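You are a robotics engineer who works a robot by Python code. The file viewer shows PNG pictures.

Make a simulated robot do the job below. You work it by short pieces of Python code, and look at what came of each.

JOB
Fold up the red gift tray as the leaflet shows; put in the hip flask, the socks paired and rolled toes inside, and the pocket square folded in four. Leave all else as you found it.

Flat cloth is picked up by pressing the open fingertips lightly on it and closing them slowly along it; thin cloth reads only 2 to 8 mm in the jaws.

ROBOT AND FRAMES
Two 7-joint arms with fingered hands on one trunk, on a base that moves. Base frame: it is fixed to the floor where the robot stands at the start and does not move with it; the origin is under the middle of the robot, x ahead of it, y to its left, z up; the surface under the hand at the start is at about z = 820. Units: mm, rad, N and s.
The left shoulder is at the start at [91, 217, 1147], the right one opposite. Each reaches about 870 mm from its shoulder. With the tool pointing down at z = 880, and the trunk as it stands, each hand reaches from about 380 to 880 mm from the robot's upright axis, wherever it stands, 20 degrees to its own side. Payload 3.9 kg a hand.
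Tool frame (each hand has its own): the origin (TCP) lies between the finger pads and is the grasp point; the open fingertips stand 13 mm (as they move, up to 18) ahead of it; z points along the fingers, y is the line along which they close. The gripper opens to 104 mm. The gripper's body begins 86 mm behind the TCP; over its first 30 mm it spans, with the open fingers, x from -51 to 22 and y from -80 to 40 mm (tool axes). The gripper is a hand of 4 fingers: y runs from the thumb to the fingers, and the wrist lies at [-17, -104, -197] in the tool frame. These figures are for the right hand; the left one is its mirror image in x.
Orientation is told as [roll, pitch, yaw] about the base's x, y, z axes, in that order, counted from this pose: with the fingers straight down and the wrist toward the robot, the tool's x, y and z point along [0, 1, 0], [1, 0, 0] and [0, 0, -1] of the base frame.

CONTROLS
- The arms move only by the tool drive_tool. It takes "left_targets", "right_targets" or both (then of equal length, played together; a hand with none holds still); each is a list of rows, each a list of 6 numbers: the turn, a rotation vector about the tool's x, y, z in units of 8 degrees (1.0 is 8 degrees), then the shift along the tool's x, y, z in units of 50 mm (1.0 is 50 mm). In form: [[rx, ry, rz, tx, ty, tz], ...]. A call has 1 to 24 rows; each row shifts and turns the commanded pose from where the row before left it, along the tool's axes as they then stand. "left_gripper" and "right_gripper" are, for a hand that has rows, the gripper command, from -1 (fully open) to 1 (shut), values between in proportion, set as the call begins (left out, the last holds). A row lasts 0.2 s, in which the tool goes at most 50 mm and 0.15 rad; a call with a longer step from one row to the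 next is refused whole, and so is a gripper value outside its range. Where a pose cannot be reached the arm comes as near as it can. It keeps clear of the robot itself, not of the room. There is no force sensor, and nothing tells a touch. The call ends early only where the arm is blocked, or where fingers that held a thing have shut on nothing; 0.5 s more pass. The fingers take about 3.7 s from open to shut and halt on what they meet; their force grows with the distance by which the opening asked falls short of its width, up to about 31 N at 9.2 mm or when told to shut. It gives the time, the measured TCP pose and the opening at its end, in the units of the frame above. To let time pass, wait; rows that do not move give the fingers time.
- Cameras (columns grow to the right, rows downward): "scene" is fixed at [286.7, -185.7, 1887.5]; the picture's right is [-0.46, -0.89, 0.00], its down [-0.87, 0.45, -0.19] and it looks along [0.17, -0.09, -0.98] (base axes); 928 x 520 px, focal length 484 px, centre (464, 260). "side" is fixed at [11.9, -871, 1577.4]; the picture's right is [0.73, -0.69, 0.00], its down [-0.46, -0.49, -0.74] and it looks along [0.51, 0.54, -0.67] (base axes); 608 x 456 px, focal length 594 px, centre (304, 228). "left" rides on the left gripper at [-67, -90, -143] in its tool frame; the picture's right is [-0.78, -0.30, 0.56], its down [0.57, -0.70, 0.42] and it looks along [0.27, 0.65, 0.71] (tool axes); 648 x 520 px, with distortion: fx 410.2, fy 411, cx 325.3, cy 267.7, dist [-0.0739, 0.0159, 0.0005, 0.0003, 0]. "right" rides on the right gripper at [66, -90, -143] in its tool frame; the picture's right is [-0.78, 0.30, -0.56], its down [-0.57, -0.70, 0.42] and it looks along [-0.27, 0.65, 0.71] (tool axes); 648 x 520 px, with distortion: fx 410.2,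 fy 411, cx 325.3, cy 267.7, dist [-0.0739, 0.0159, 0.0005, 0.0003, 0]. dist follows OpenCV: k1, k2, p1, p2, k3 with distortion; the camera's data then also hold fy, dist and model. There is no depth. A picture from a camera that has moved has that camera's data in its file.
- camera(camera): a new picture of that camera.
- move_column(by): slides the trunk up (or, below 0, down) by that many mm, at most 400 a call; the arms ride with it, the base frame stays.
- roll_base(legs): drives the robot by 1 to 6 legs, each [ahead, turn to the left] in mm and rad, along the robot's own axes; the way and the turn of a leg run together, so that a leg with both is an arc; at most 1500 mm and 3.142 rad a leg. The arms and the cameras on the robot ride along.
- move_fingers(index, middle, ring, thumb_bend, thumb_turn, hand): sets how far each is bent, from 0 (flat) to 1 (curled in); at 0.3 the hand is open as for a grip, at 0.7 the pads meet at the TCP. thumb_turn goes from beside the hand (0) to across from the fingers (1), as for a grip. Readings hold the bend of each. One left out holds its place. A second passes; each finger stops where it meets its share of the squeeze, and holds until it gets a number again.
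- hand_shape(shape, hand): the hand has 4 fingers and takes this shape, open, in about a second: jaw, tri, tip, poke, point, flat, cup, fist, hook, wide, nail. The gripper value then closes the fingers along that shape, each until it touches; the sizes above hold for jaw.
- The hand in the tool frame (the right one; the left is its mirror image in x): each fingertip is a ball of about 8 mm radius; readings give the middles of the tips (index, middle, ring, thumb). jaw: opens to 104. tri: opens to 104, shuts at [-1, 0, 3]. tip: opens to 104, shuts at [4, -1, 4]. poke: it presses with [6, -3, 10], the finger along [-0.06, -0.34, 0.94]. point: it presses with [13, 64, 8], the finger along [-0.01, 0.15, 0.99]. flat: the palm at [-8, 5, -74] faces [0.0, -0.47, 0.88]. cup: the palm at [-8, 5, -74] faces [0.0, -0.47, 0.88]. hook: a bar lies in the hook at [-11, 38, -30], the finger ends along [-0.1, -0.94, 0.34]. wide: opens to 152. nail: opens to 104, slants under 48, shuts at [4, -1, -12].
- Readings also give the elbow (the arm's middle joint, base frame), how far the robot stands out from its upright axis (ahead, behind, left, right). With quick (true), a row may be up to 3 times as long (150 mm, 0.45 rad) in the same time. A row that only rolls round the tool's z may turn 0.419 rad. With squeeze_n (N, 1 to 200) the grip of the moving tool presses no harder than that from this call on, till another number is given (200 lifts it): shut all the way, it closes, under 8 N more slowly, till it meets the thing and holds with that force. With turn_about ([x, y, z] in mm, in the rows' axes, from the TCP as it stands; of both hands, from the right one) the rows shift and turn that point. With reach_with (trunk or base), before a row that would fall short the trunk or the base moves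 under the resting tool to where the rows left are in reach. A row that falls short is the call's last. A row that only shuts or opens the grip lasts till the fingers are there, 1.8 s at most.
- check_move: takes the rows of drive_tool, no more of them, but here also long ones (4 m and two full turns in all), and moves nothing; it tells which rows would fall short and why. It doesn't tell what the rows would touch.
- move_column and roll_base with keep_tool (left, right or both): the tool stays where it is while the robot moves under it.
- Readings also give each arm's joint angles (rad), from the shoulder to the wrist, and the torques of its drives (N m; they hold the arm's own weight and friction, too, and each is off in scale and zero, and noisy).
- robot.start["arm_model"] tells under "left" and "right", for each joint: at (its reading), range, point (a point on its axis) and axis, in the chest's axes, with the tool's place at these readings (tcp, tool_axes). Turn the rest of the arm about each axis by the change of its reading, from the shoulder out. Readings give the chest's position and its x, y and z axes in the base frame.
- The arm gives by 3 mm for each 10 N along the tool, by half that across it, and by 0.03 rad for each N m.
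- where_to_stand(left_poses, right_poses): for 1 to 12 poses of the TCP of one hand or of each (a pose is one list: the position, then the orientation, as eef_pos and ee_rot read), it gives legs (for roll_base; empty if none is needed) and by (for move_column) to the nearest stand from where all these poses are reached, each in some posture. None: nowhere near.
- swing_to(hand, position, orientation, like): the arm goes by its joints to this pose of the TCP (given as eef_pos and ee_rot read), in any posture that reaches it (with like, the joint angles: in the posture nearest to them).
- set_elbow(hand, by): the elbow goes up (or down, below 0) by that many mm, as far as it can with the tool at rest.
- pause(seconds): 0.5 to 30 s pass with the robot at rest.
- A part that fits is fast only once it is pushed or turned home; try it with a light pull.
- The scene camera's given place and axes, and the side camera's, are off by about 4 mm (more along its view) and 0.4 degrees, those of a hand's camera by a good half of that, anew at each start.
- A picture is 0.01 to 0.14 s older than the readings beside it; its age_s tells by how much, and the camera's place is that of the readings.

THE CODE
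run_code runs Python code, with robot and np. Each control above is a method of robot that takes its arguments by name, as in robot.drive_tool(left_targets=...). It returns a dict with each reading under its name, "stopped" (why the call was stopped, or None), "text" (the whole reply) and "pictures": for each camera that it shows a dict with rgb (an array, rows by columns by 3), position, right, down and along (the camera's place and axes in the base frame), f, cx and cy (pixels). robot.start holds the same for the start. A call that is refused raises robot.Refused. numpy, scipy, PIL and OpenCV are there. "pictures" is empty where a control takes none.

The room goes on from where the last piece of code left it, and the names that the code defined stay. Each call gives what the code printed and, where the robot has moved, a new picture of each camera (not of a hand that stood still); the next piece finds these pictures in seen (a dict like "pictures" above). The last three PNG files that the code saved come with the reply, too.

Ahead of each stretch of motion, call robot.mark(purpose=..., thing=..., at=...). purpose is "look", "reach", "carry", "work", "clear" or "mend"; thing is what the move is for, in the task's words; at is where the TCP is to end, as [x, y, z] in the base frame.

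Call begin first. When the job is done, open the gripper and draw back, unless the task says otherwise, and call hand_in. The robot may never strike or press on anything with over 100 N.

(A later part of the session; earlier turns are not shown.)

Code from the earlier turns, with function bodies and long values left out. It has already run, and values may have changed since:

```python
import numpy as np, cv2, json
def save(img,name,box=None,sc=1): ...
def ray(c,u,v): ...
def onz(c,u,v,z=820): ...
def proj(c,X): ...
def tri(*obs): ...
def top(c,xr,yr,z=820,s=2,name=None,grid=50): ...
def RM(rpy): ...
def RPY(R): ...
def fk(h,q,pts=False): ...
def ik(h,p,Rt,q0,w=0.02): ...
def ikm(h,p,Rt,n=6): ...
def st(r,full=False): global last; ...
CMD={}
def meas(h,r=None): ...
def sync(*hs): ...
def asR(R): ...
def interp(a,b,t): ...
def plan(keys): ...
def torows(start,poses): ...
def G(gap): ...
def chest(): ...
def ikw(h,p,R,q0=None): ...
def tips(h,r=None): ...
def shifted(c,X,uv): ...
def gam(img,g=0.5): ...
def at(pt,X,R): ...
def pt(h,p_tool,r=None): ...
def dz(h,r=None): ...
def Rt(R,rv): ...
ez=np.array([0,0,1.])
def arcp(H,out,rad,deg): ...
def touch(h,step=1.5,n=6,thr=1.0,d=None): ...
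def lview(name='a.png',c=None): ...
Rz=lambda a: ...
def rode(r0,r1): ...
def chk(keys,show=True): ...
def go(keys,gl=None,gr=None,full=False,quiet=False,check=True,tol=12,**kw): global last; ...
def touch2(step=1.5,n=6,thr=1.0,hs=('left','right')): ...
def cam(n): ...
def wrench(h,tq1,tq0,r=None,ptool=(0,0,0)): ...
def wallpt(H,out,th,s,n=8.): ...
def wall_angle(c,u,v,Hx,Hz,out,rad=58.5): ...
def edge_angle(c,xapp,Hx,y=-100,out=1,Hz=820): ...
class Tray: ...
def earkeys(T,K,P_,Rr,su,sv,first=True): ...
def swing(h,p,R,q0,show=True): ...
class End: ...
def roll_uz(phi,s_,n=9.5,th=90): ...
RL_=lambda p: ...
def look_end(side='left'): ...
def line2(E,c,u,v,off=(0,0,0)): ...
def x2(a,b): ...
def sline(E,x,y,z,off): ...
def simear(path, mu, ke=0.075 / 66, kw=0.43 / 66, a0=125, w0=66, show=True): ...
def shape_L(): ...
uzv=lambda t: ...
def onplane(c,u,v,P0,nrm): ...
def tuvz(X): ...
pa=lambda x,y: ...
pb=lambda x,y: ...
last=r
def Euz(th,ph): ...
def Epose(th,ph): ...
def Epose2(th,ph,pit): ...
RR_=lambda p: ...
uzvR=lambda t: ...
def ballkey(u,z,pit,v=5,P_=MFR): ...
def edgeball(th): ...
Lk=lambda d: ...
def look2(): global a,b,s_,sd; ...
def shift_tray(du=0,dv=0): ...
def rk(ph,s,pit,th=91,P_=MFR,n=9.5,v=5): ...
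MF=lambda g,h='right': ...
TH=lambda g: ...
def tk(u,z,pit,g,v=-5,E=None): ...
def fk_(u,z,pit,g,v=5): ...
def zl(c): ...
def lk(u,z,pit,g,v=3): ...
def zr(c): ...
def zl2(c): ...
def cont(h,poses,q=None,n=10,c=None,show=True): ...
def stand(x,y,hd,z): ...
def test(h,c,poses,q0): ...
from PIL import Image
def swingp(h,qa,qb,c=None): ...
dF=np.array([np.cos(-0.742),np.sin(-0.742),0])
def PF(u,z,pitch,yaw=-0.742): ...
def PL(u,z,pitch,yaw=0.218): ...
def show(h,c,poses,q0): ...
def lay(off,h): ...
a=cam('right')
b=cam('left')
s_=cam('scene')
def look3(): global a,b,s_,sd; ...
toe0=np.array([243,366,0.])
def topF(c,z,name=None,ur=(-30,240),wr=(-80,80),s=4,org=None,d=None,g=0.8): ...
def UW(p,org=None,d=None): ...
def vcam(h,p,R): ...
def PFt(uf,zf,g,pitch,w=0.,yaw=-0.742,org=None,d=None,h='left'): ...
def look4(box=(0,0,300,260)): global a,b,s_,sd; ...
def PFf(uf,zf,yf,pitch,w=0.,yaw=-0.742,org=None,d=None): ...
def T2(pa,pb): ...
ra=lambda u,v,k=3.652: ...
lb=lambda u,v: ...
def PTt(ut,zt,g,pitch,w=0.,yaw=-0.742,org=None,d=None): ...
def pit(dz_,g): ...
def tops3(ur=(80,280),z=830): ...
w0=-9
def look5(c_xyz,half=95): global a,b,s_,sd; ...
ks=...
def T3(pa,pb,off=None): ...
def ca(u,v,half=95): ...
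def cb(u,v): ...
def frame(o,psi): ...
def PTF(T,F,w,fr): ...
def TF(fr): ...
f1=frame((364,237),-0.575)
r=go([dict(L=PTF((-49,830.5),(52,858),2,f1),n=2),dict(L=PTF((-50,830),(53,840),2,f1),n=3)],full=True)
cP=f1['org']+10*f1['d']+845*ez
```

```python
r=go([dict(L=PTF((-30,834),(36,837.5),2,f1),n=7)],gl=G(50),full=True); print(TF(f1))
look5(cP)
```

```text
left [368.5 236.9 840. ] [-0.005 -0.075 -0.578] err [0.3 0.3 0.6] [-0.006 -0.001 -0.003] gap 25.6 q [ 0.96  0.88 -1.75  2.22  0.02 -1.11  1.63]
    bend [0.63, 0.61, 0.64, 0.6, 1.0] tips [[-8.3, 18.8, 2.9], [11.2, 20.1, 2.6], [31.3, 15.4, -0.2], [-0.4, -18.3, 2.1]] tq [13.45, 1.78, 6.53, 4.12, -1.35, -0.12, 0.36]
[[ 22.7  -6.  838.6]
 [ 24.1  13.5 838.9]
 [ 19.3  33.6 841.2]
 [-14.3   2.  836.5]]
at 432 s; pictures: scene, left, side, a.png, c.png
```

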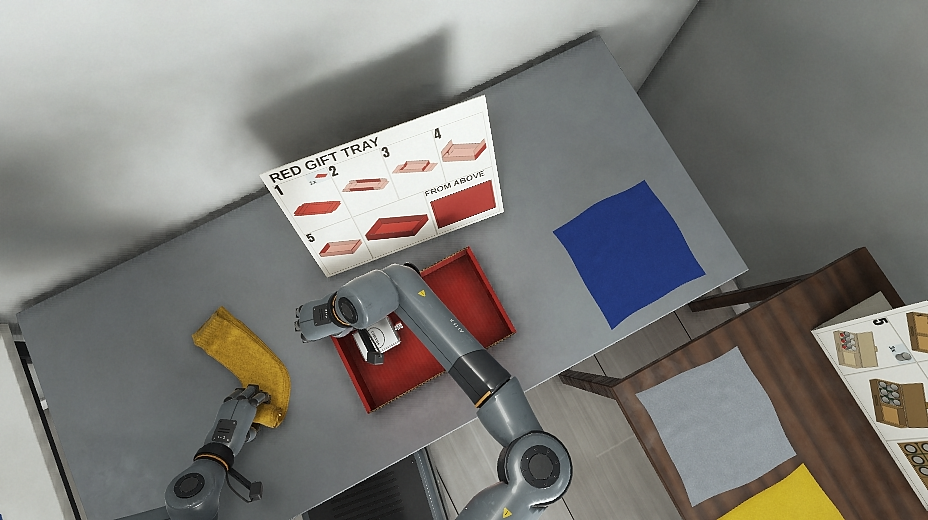

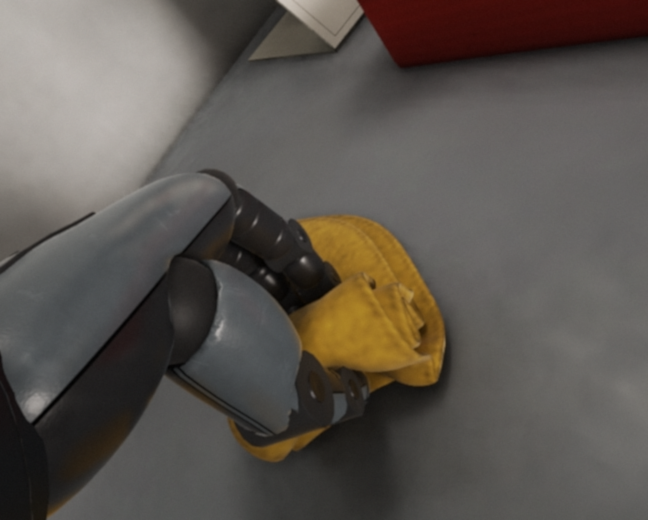

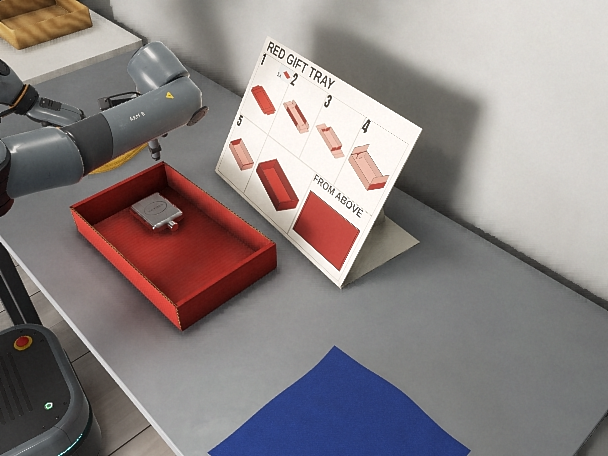

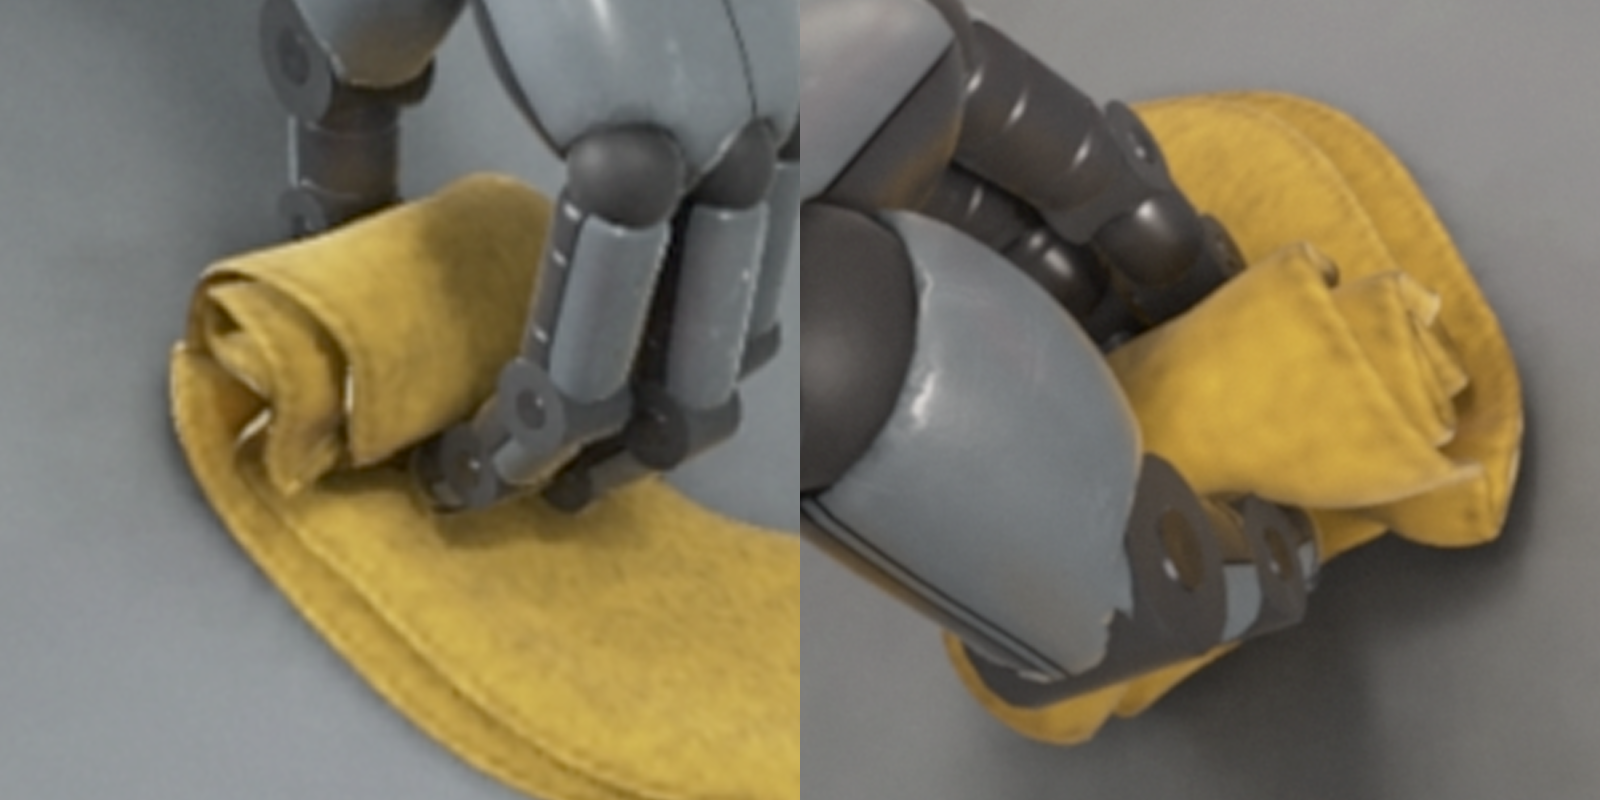

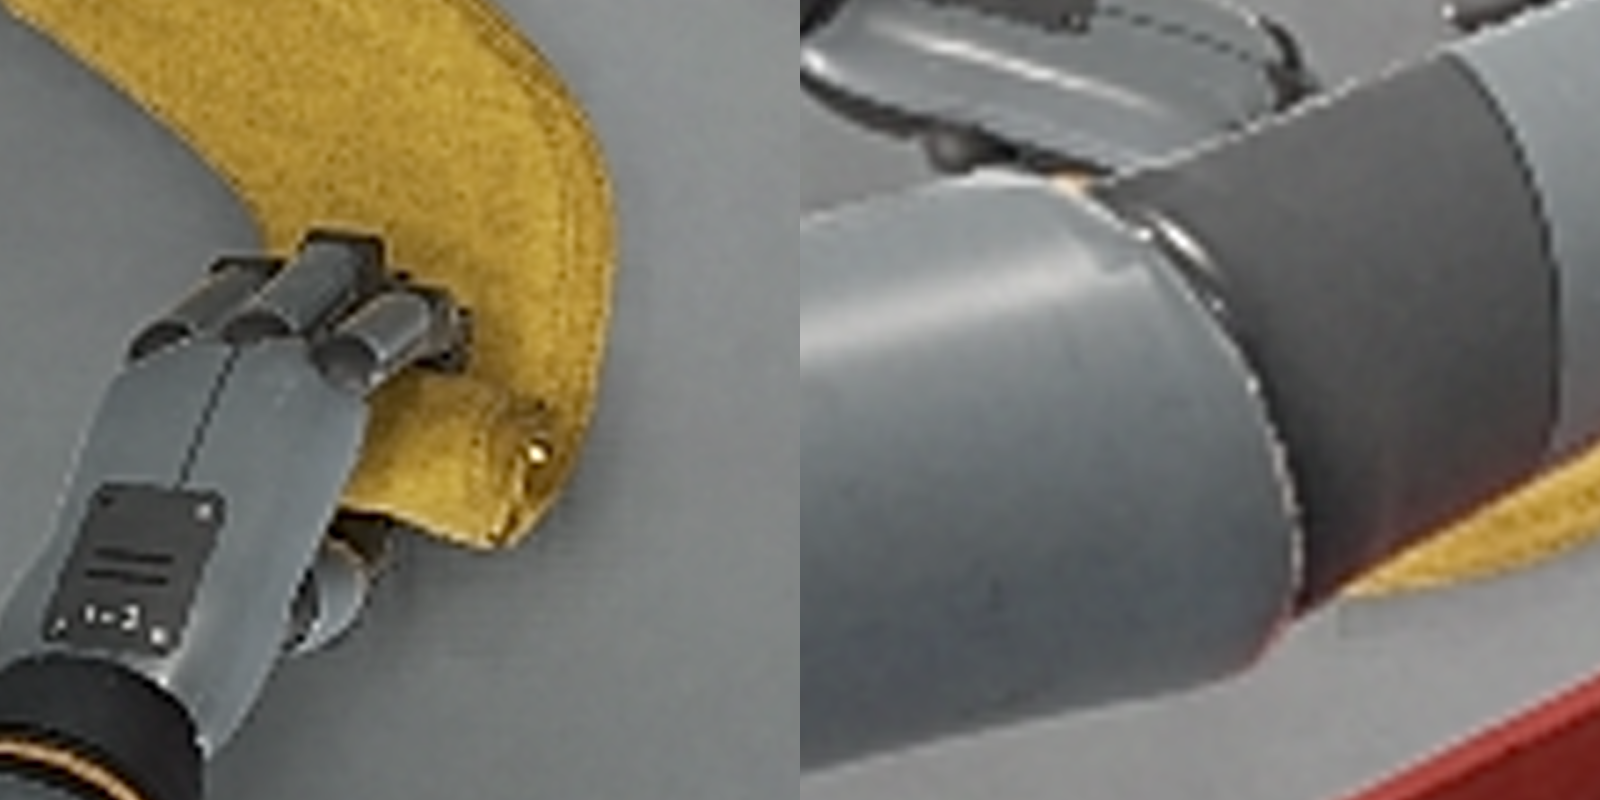

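```python
def pathS(s,P0=(366,240),h0=-0.575,L0=20,Rr=88,h1=0.385):
    p=np.array(P0,float); h=h0; l=min(s,L0); p=p+l*np.array([np.cos(h),np.sin(h)]); s-=l
    if s>0:
        l=min(s,Rr*(h1-h0)); h2=h+l/Rr; p=p+Rr*np.array([np.sin(h2)-np.sin(h),np.cos(h)-np.cos(h2)]); h=h2; s-=l
        p=p+s*np.array([np.cos(h),np.sin(h)])
    return frame(p,h)
def KF(s,uf,zf,yf,pitch,w=-3): return PFf(uf,zf,yf,pitch,w,**pathS(s))
ks=[dict(L=KF(10,21,842,19.5,0.22),w=0.11),dict(L=KF(26,13,846,19.5,0.58),w=0.11),dict(L=KF(44,2,845,19.5,0.95),w=0.11)]
print(CMD['left'][0].round(0),KF(0,23,838,19.5,-0.075)[0].round(0),[k['L'][0].round(0) for k in ks])
r=go(ks,full=True); print(TF(pathS(44)))
cP=pathS(44)['org']+855*ez; look5(cP)
```

```text
[368. 237. 839.] [367. 236. 841.] [array([375., 230., 850.]), array([386., 224., 860.]), array([398., 218., 863.])]
left [397.5 217.7 863.4] [-0.002  0.951 -0.3  ] err [-0.4 -0.2  0.1] [-0.001  0.001  0.004] gap 21.4 q [ 1.26  0.5  -1.45  1.52  1.63 -1.45  1.09]
    bend [0.63, 0.63, 0.67, 0.6, 1.0] tips [[-7.6, 17.2, 3.7], [11.1, 17.1, 4.2], [30.0, 11.8, 0.7], [0.2, -20.2, 1.4]] tq [18.6, 2.99, 8.51, 1.28, -0.58, -0.08, 0.33]
[[ 7.000e-01 -1.080e+01  8.473e+02]
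 [ 2.000e-01  7.900e+00  8.470e+02]
 [-1.000e-01  2.670e+01  8.534e+02]
 [-1.910e+01 -3.100e+00  8.790e+02]]
at 435 s; pictures: scene, left, side, a.png, c.png
```

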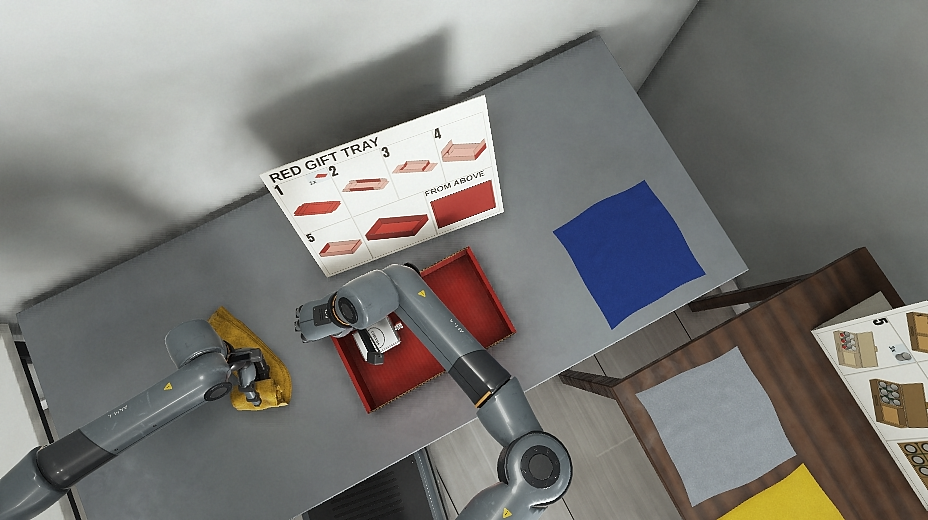

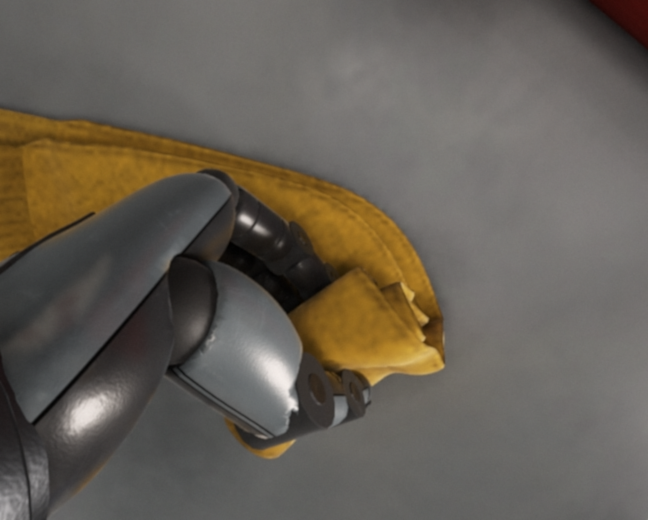

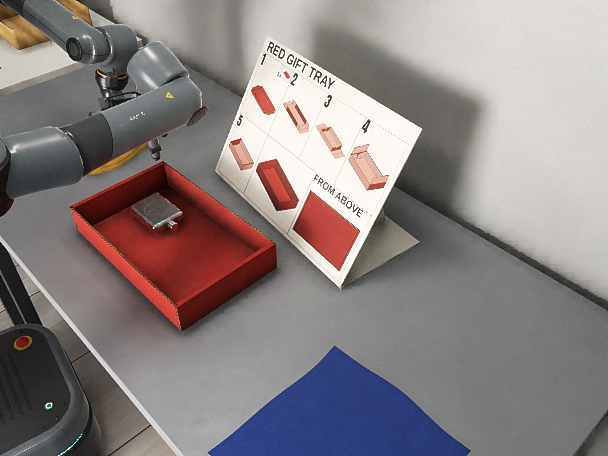

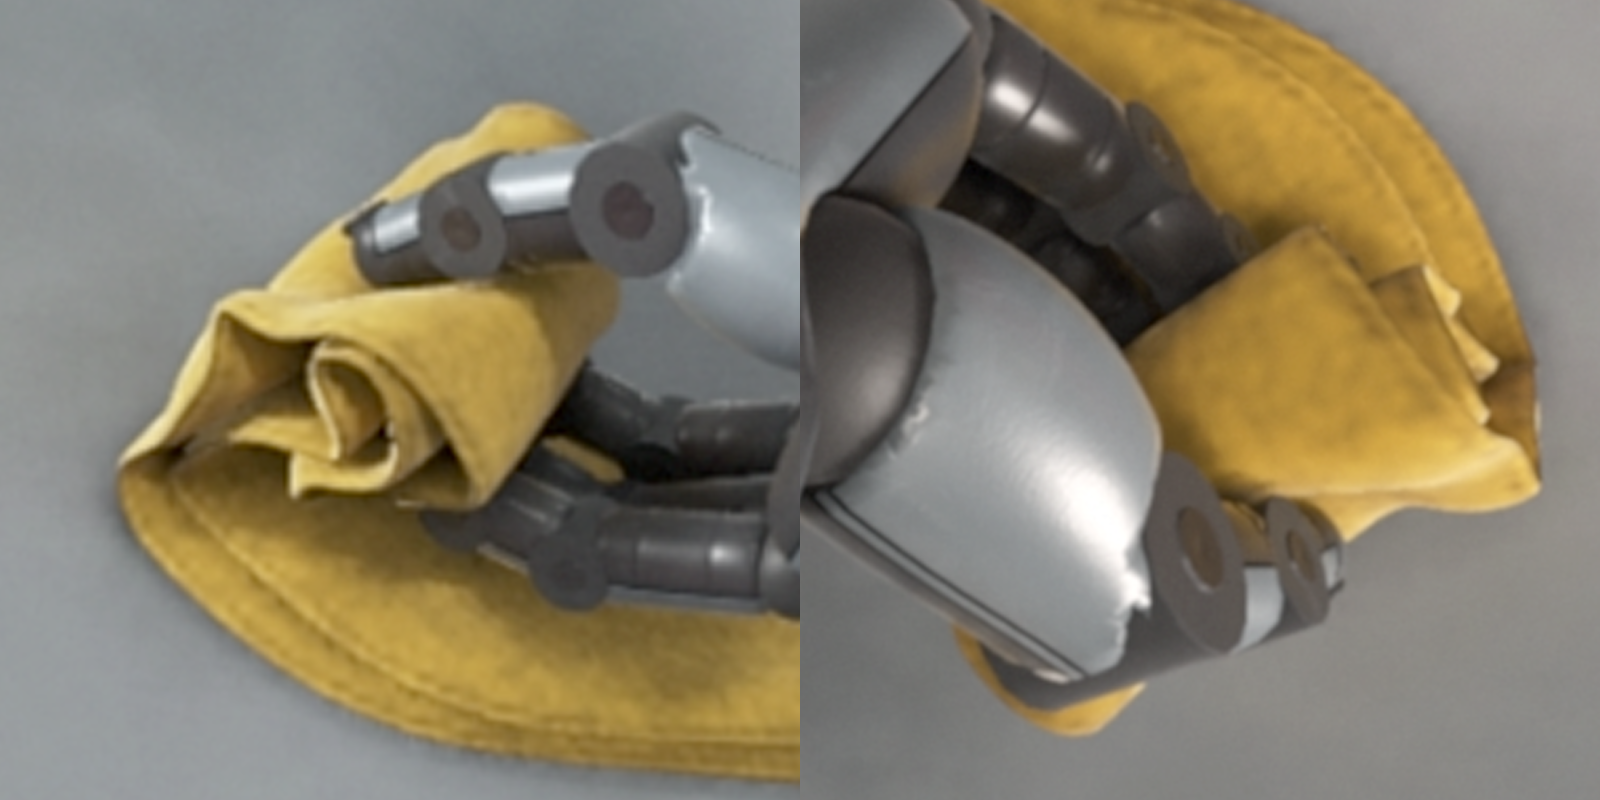

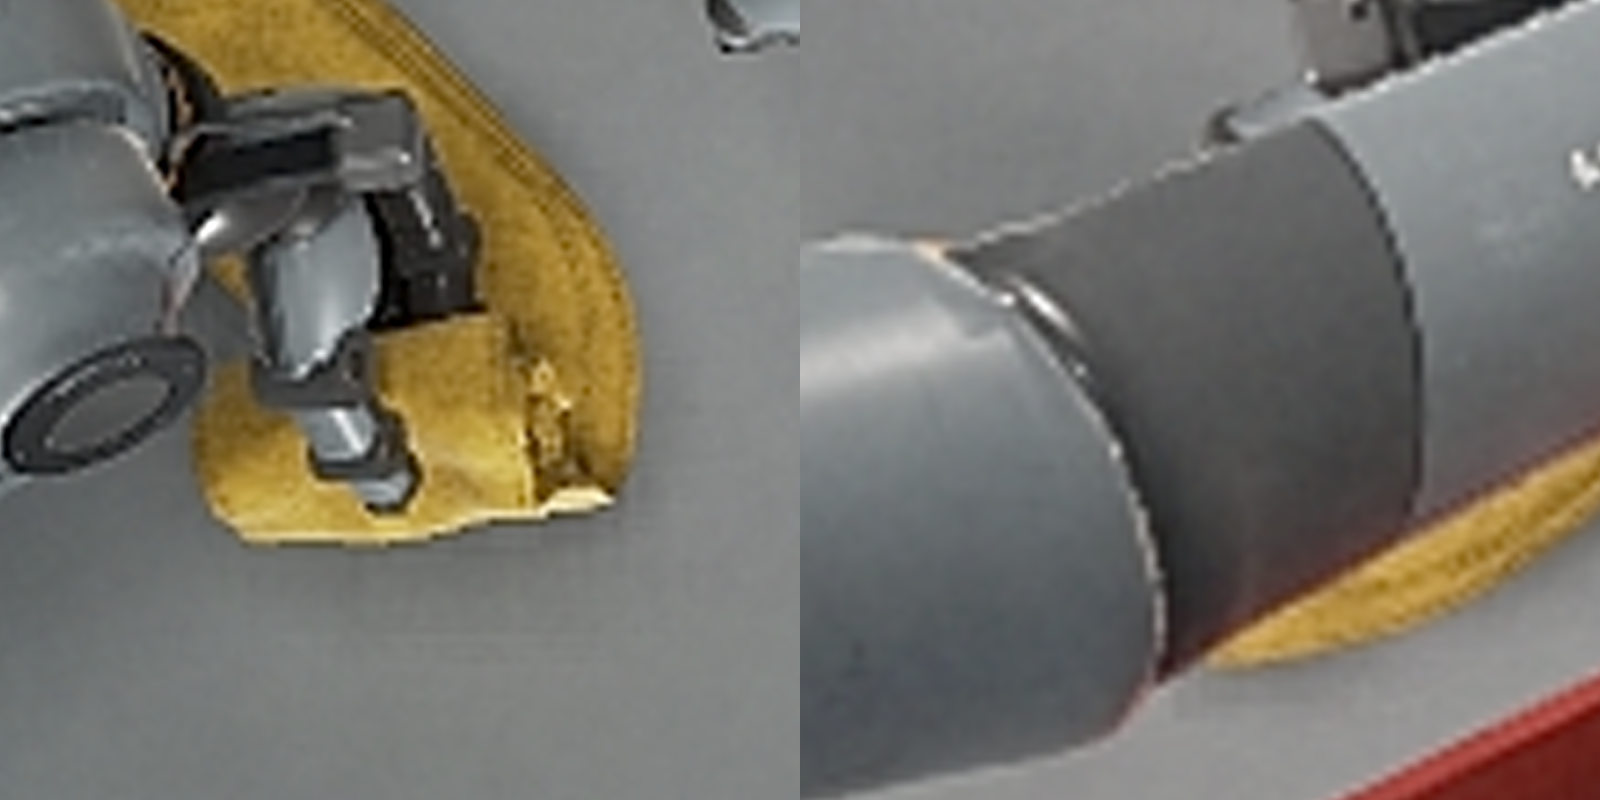

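```python
r=go([dict(L=KF(54,3,841,17,0.86),v=6)],quiet=True)
ks=[dict(L=KF(54,3,840,17,0.86),n=1),dict(L=KF(55,6,840,23,0.84),n=2),dict(L=KF(58,26,840,29,0.74),n=2),dict(L=KF(60,50,840,32,0.62),n=2)]
r=go(ks,gl=G(50),full=True); print(TF(pathS(60)))
cP=pathS(55)['org']+850*ez; look5(cP)
```

```text
left [446.4 209.1 862.1] [-0.006  0.616 -0.128] err [ 0.5 -0.4  0.1] [-0.005 -0.003 -0.004] gap 21.4 q [ 1.29  0.61 -1.52  1.69  1.33 -1.26  1.4 ]
    bend [0.63, 0.63, 0.67, 0.6, 1.0] tips [[-7.6, 17.2, 3.7], [11.1, 17.1, 4.2], [30.0, 11.8, 0.7], [0.2, -20.2, 1.4]] tq [18.34, 2.91, 8.56, 0.68, -1.03, 0.07, 0.24]
[[ 38.8 -11.  849.2]
 [ 38.5   7.7 848.7]
 [ 36.3  26.6 854.6]
 [  9.7  -3.  872.6]]
at 438 s; pictures: scene, left, side, a.png, c.png
```

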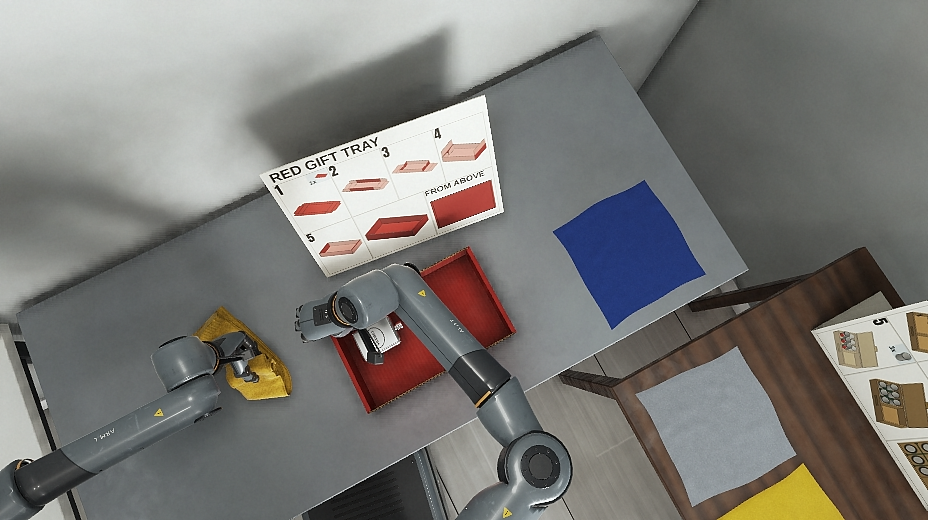

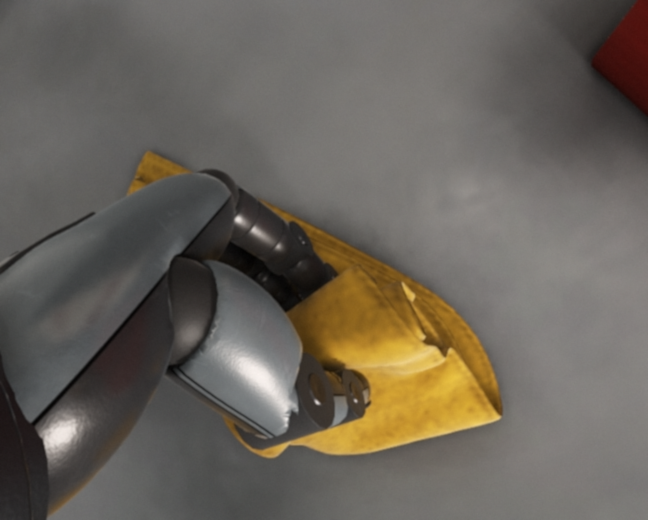

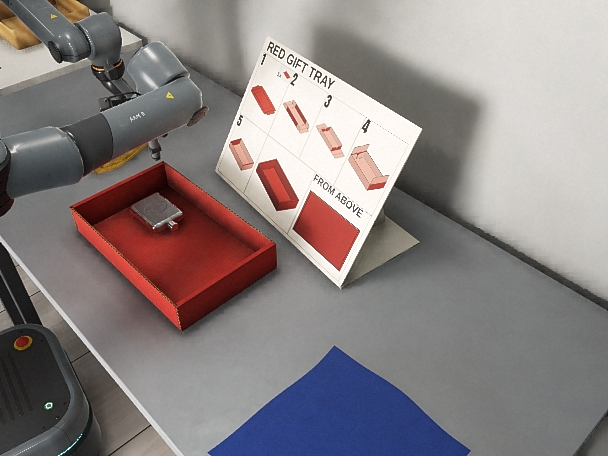

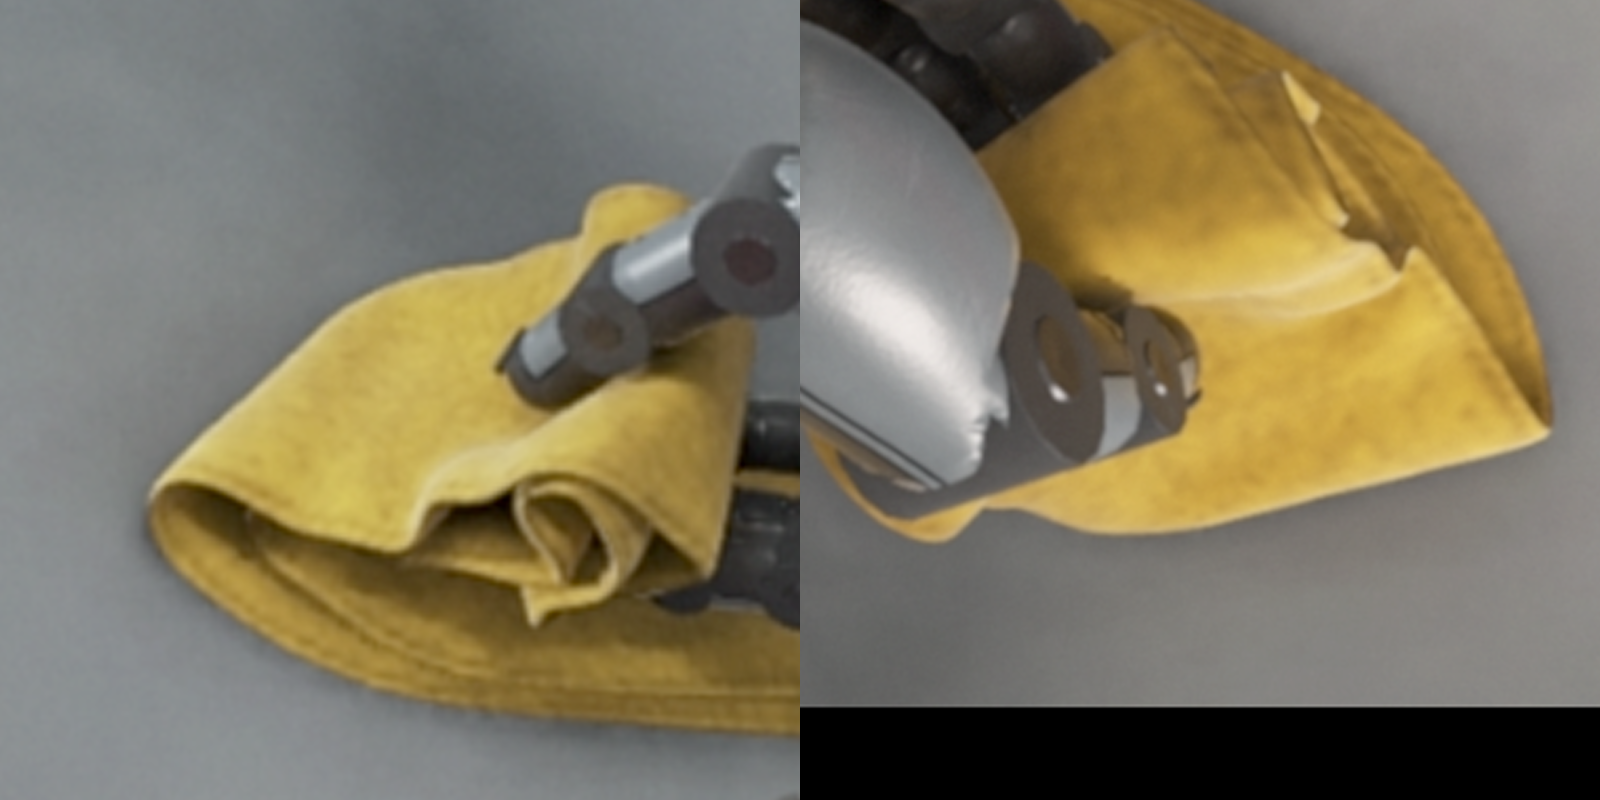

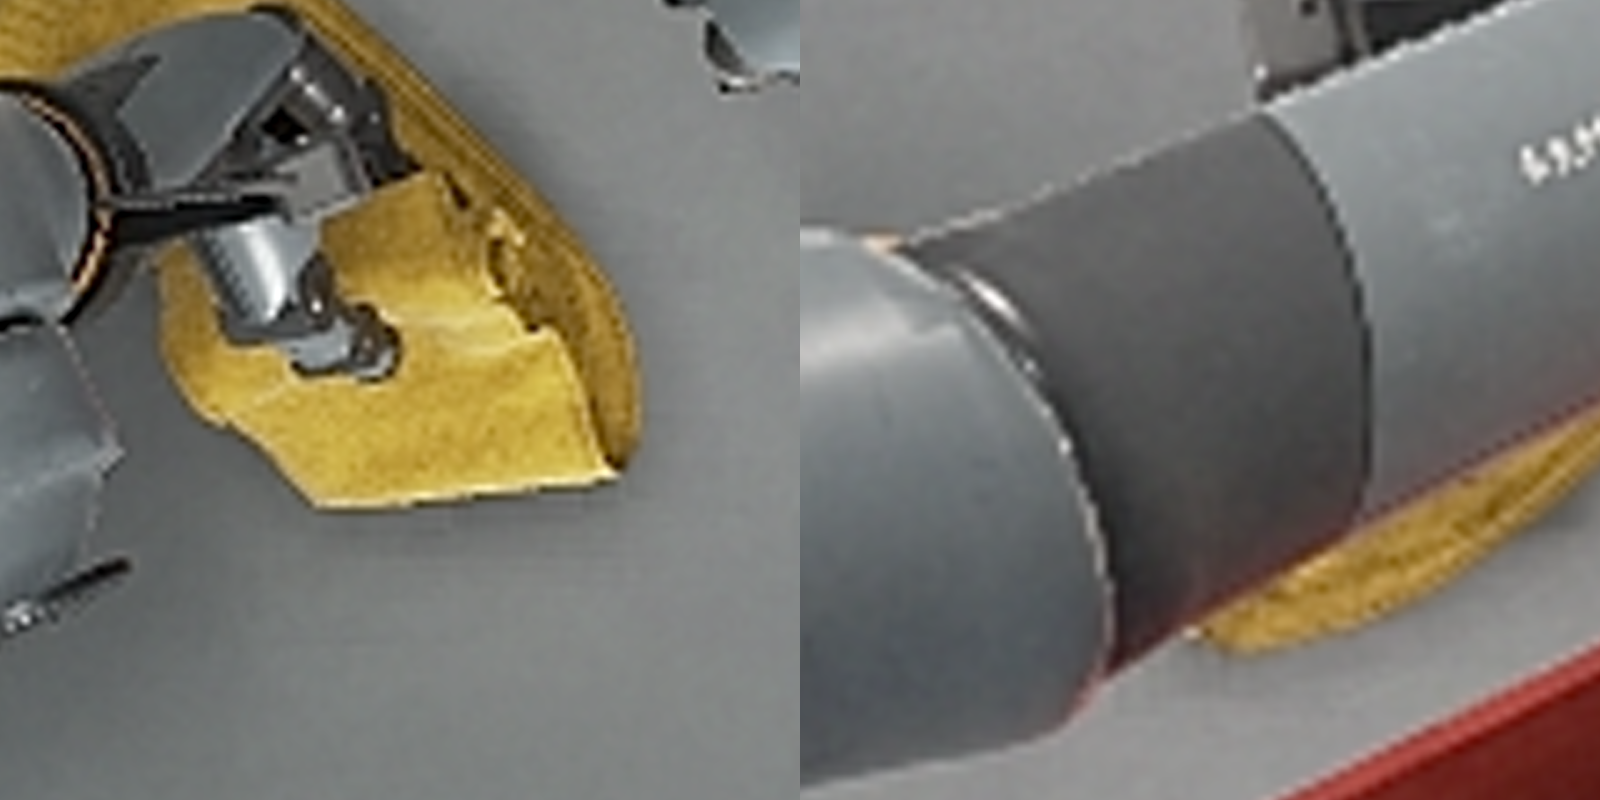

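```python
robot.mark(purpose='mend',thing='socks',at=[400,217,862])
ks=[dict(L=KF(56,20,868,17,0.75),v=9),dict(L=KF(46,2,866,17,0.92),v=9),dict(L=KF(42,0,848,17,0.98),v=7)]
r=go(ks,full=True); print(TF(pathS(42)))
cP=pathS(44)['org']+850*ez; look5(cP)
```

```text
left [395.7 218.9 865. ] [ 0.003  0.979 -0.321] err [-0.2  0.3  0.5] [ 0.001 -0.001  0.002] gap 21.4 q [ 1.27  0.48 -1.45  1.49  1.65 -1.48  1.05]
    bend [0.63, 0.63, 0.67, 0.6, 1.0] tips [[-7.6, 17.2, 3.7], [11.1, 17.1, 4.2], [30.0, 11.8, 0.7], [0.2, -20.2, 1.4]] tq [19.39, 3.21, 8.4, 0.77, -0.61, -0.18, 0.22]
[[ 3.000e-01 -1.040e+01  8.486e+02]
 [-2.000e-01  8.300e+00  8.485e+02]
 [-4.000e-01  2.720e+01  8.549e+02]
 [-1.870e+01 -2.700e+00  8.810e+02]]
at 440 s; pictures: scene, left, side, a.png, c.png
```

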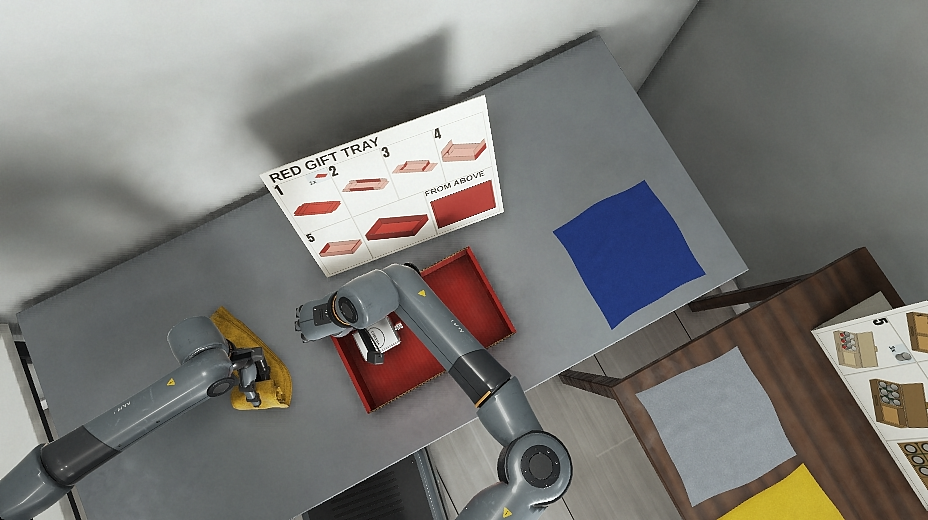

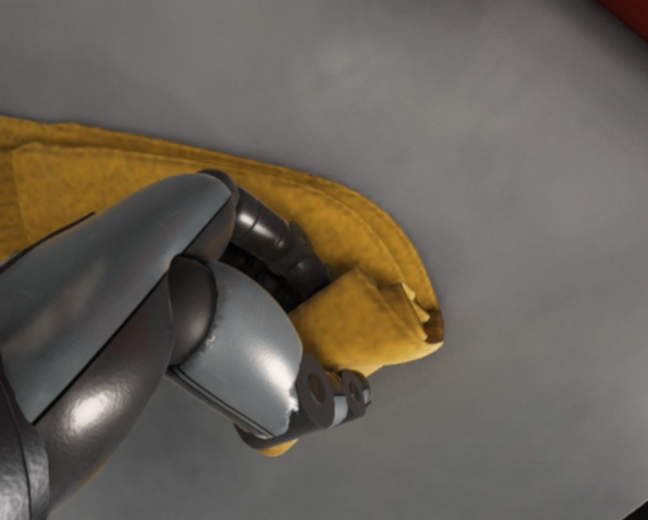

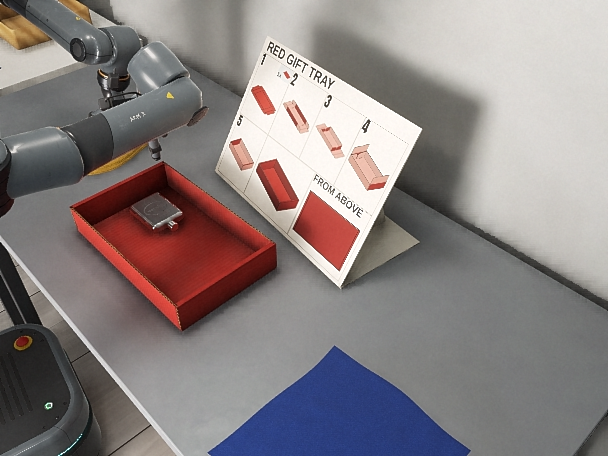

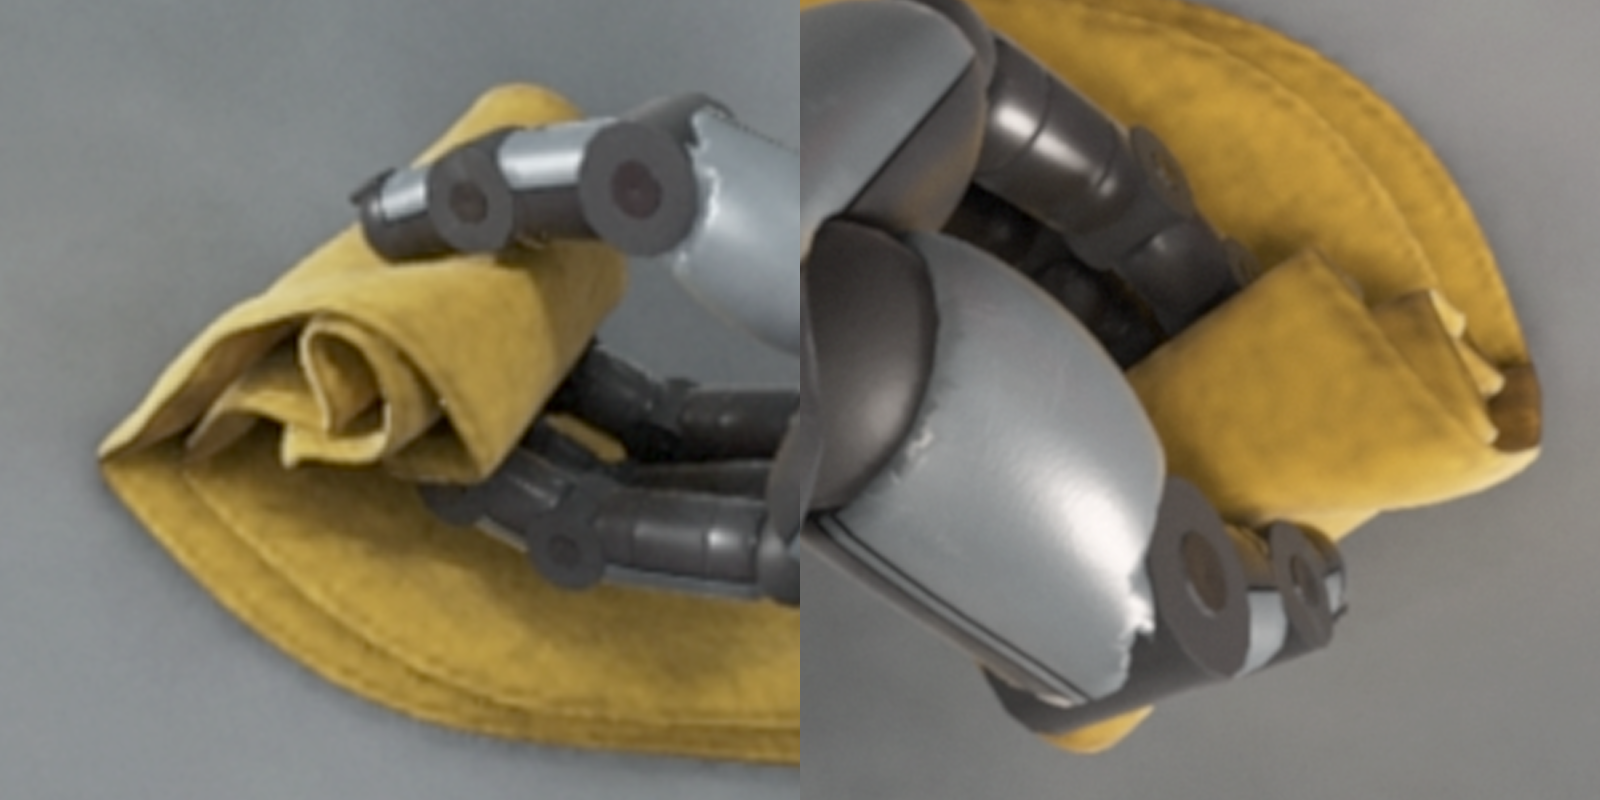

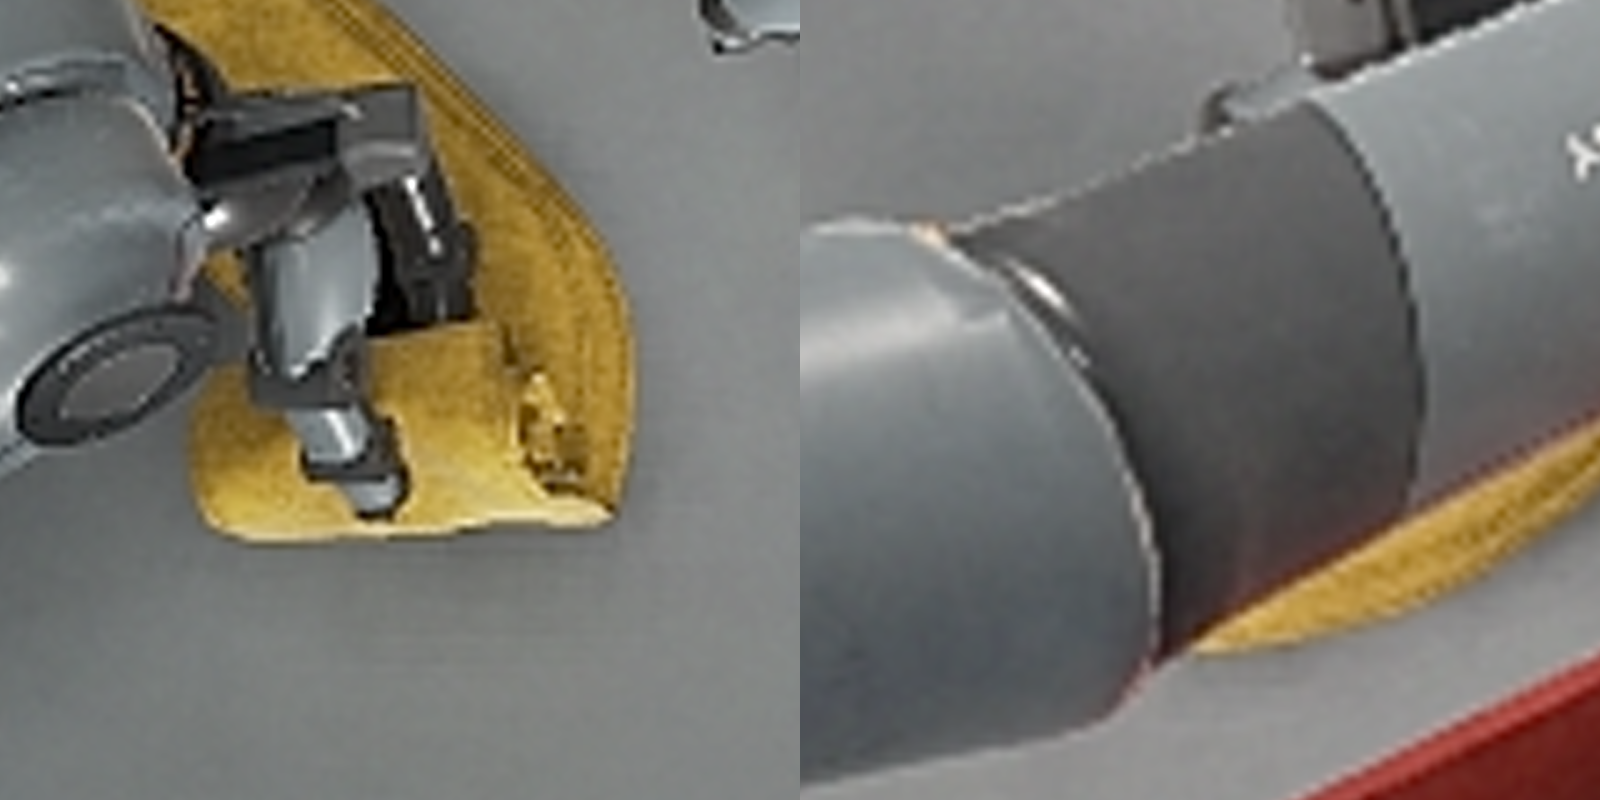

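```python
st(last,True)
print(TF(pathS(42)))
look5((400,215,850))
Image.fromarray(np.hstack([gam(b['rgb'],0.75),gam(a['rgb'],0.75)])).save('b.png')
```

```text
left [395.7 218.9 865. ] [ 0.003  0.979 -0.321] jaw gap 21.4 q [ 1.27  0.48 -1.45  1.49  1.65 -1.48  1.05]
    bend [0.63, 0.63, 0.67, 0.6, 1.0] tips [[-7.6, 17.2, 3.7], [11.1, 17.1, 4.2], [30.0, 11.8, 0.7], [0.2, -20.2, 1.4]] tq [19.39, 3.21, 8.4, 0.77, -0.61, -0.18, 0.22] elb [367.0, 509.1, 1170.1]
right [440.4  13.9 949.4] [0.002 0.004 1.25 ] jaw gap 42.8 q [ 0.63  1.24 -0.76  1.59 -1.2   1.12  1.97]
    bend [0.53, 0.53, 0.53, 0.54, 1.0] tips [[9.8, 30.4, 4.6], [-10.9, 30.2, 4.2], [-31.4, 30.0, 1.3], [-0.4, -31.0, 3.2]] tq [9.73, 8.4, 7.76, 1.19, 1.4, -0.17, 0.01] elb [99.1, -198.9, 1166.0]
base [-36.1, 301.9, -0.154] chest [-36.1, 301.3, 1228.6] t 440.4
[[ 3.000e-01 -1.040e+01  8.486e+02]
 [-2.000e-01  8.300e+00  8.485e+02]
 [-4.000e-01  2.720e+01  8.549e+02]
 [-1.870e+01 -2.700e+00  8.810e+02]]
at 440 s; pictures: a.png, c.png, b.png
```

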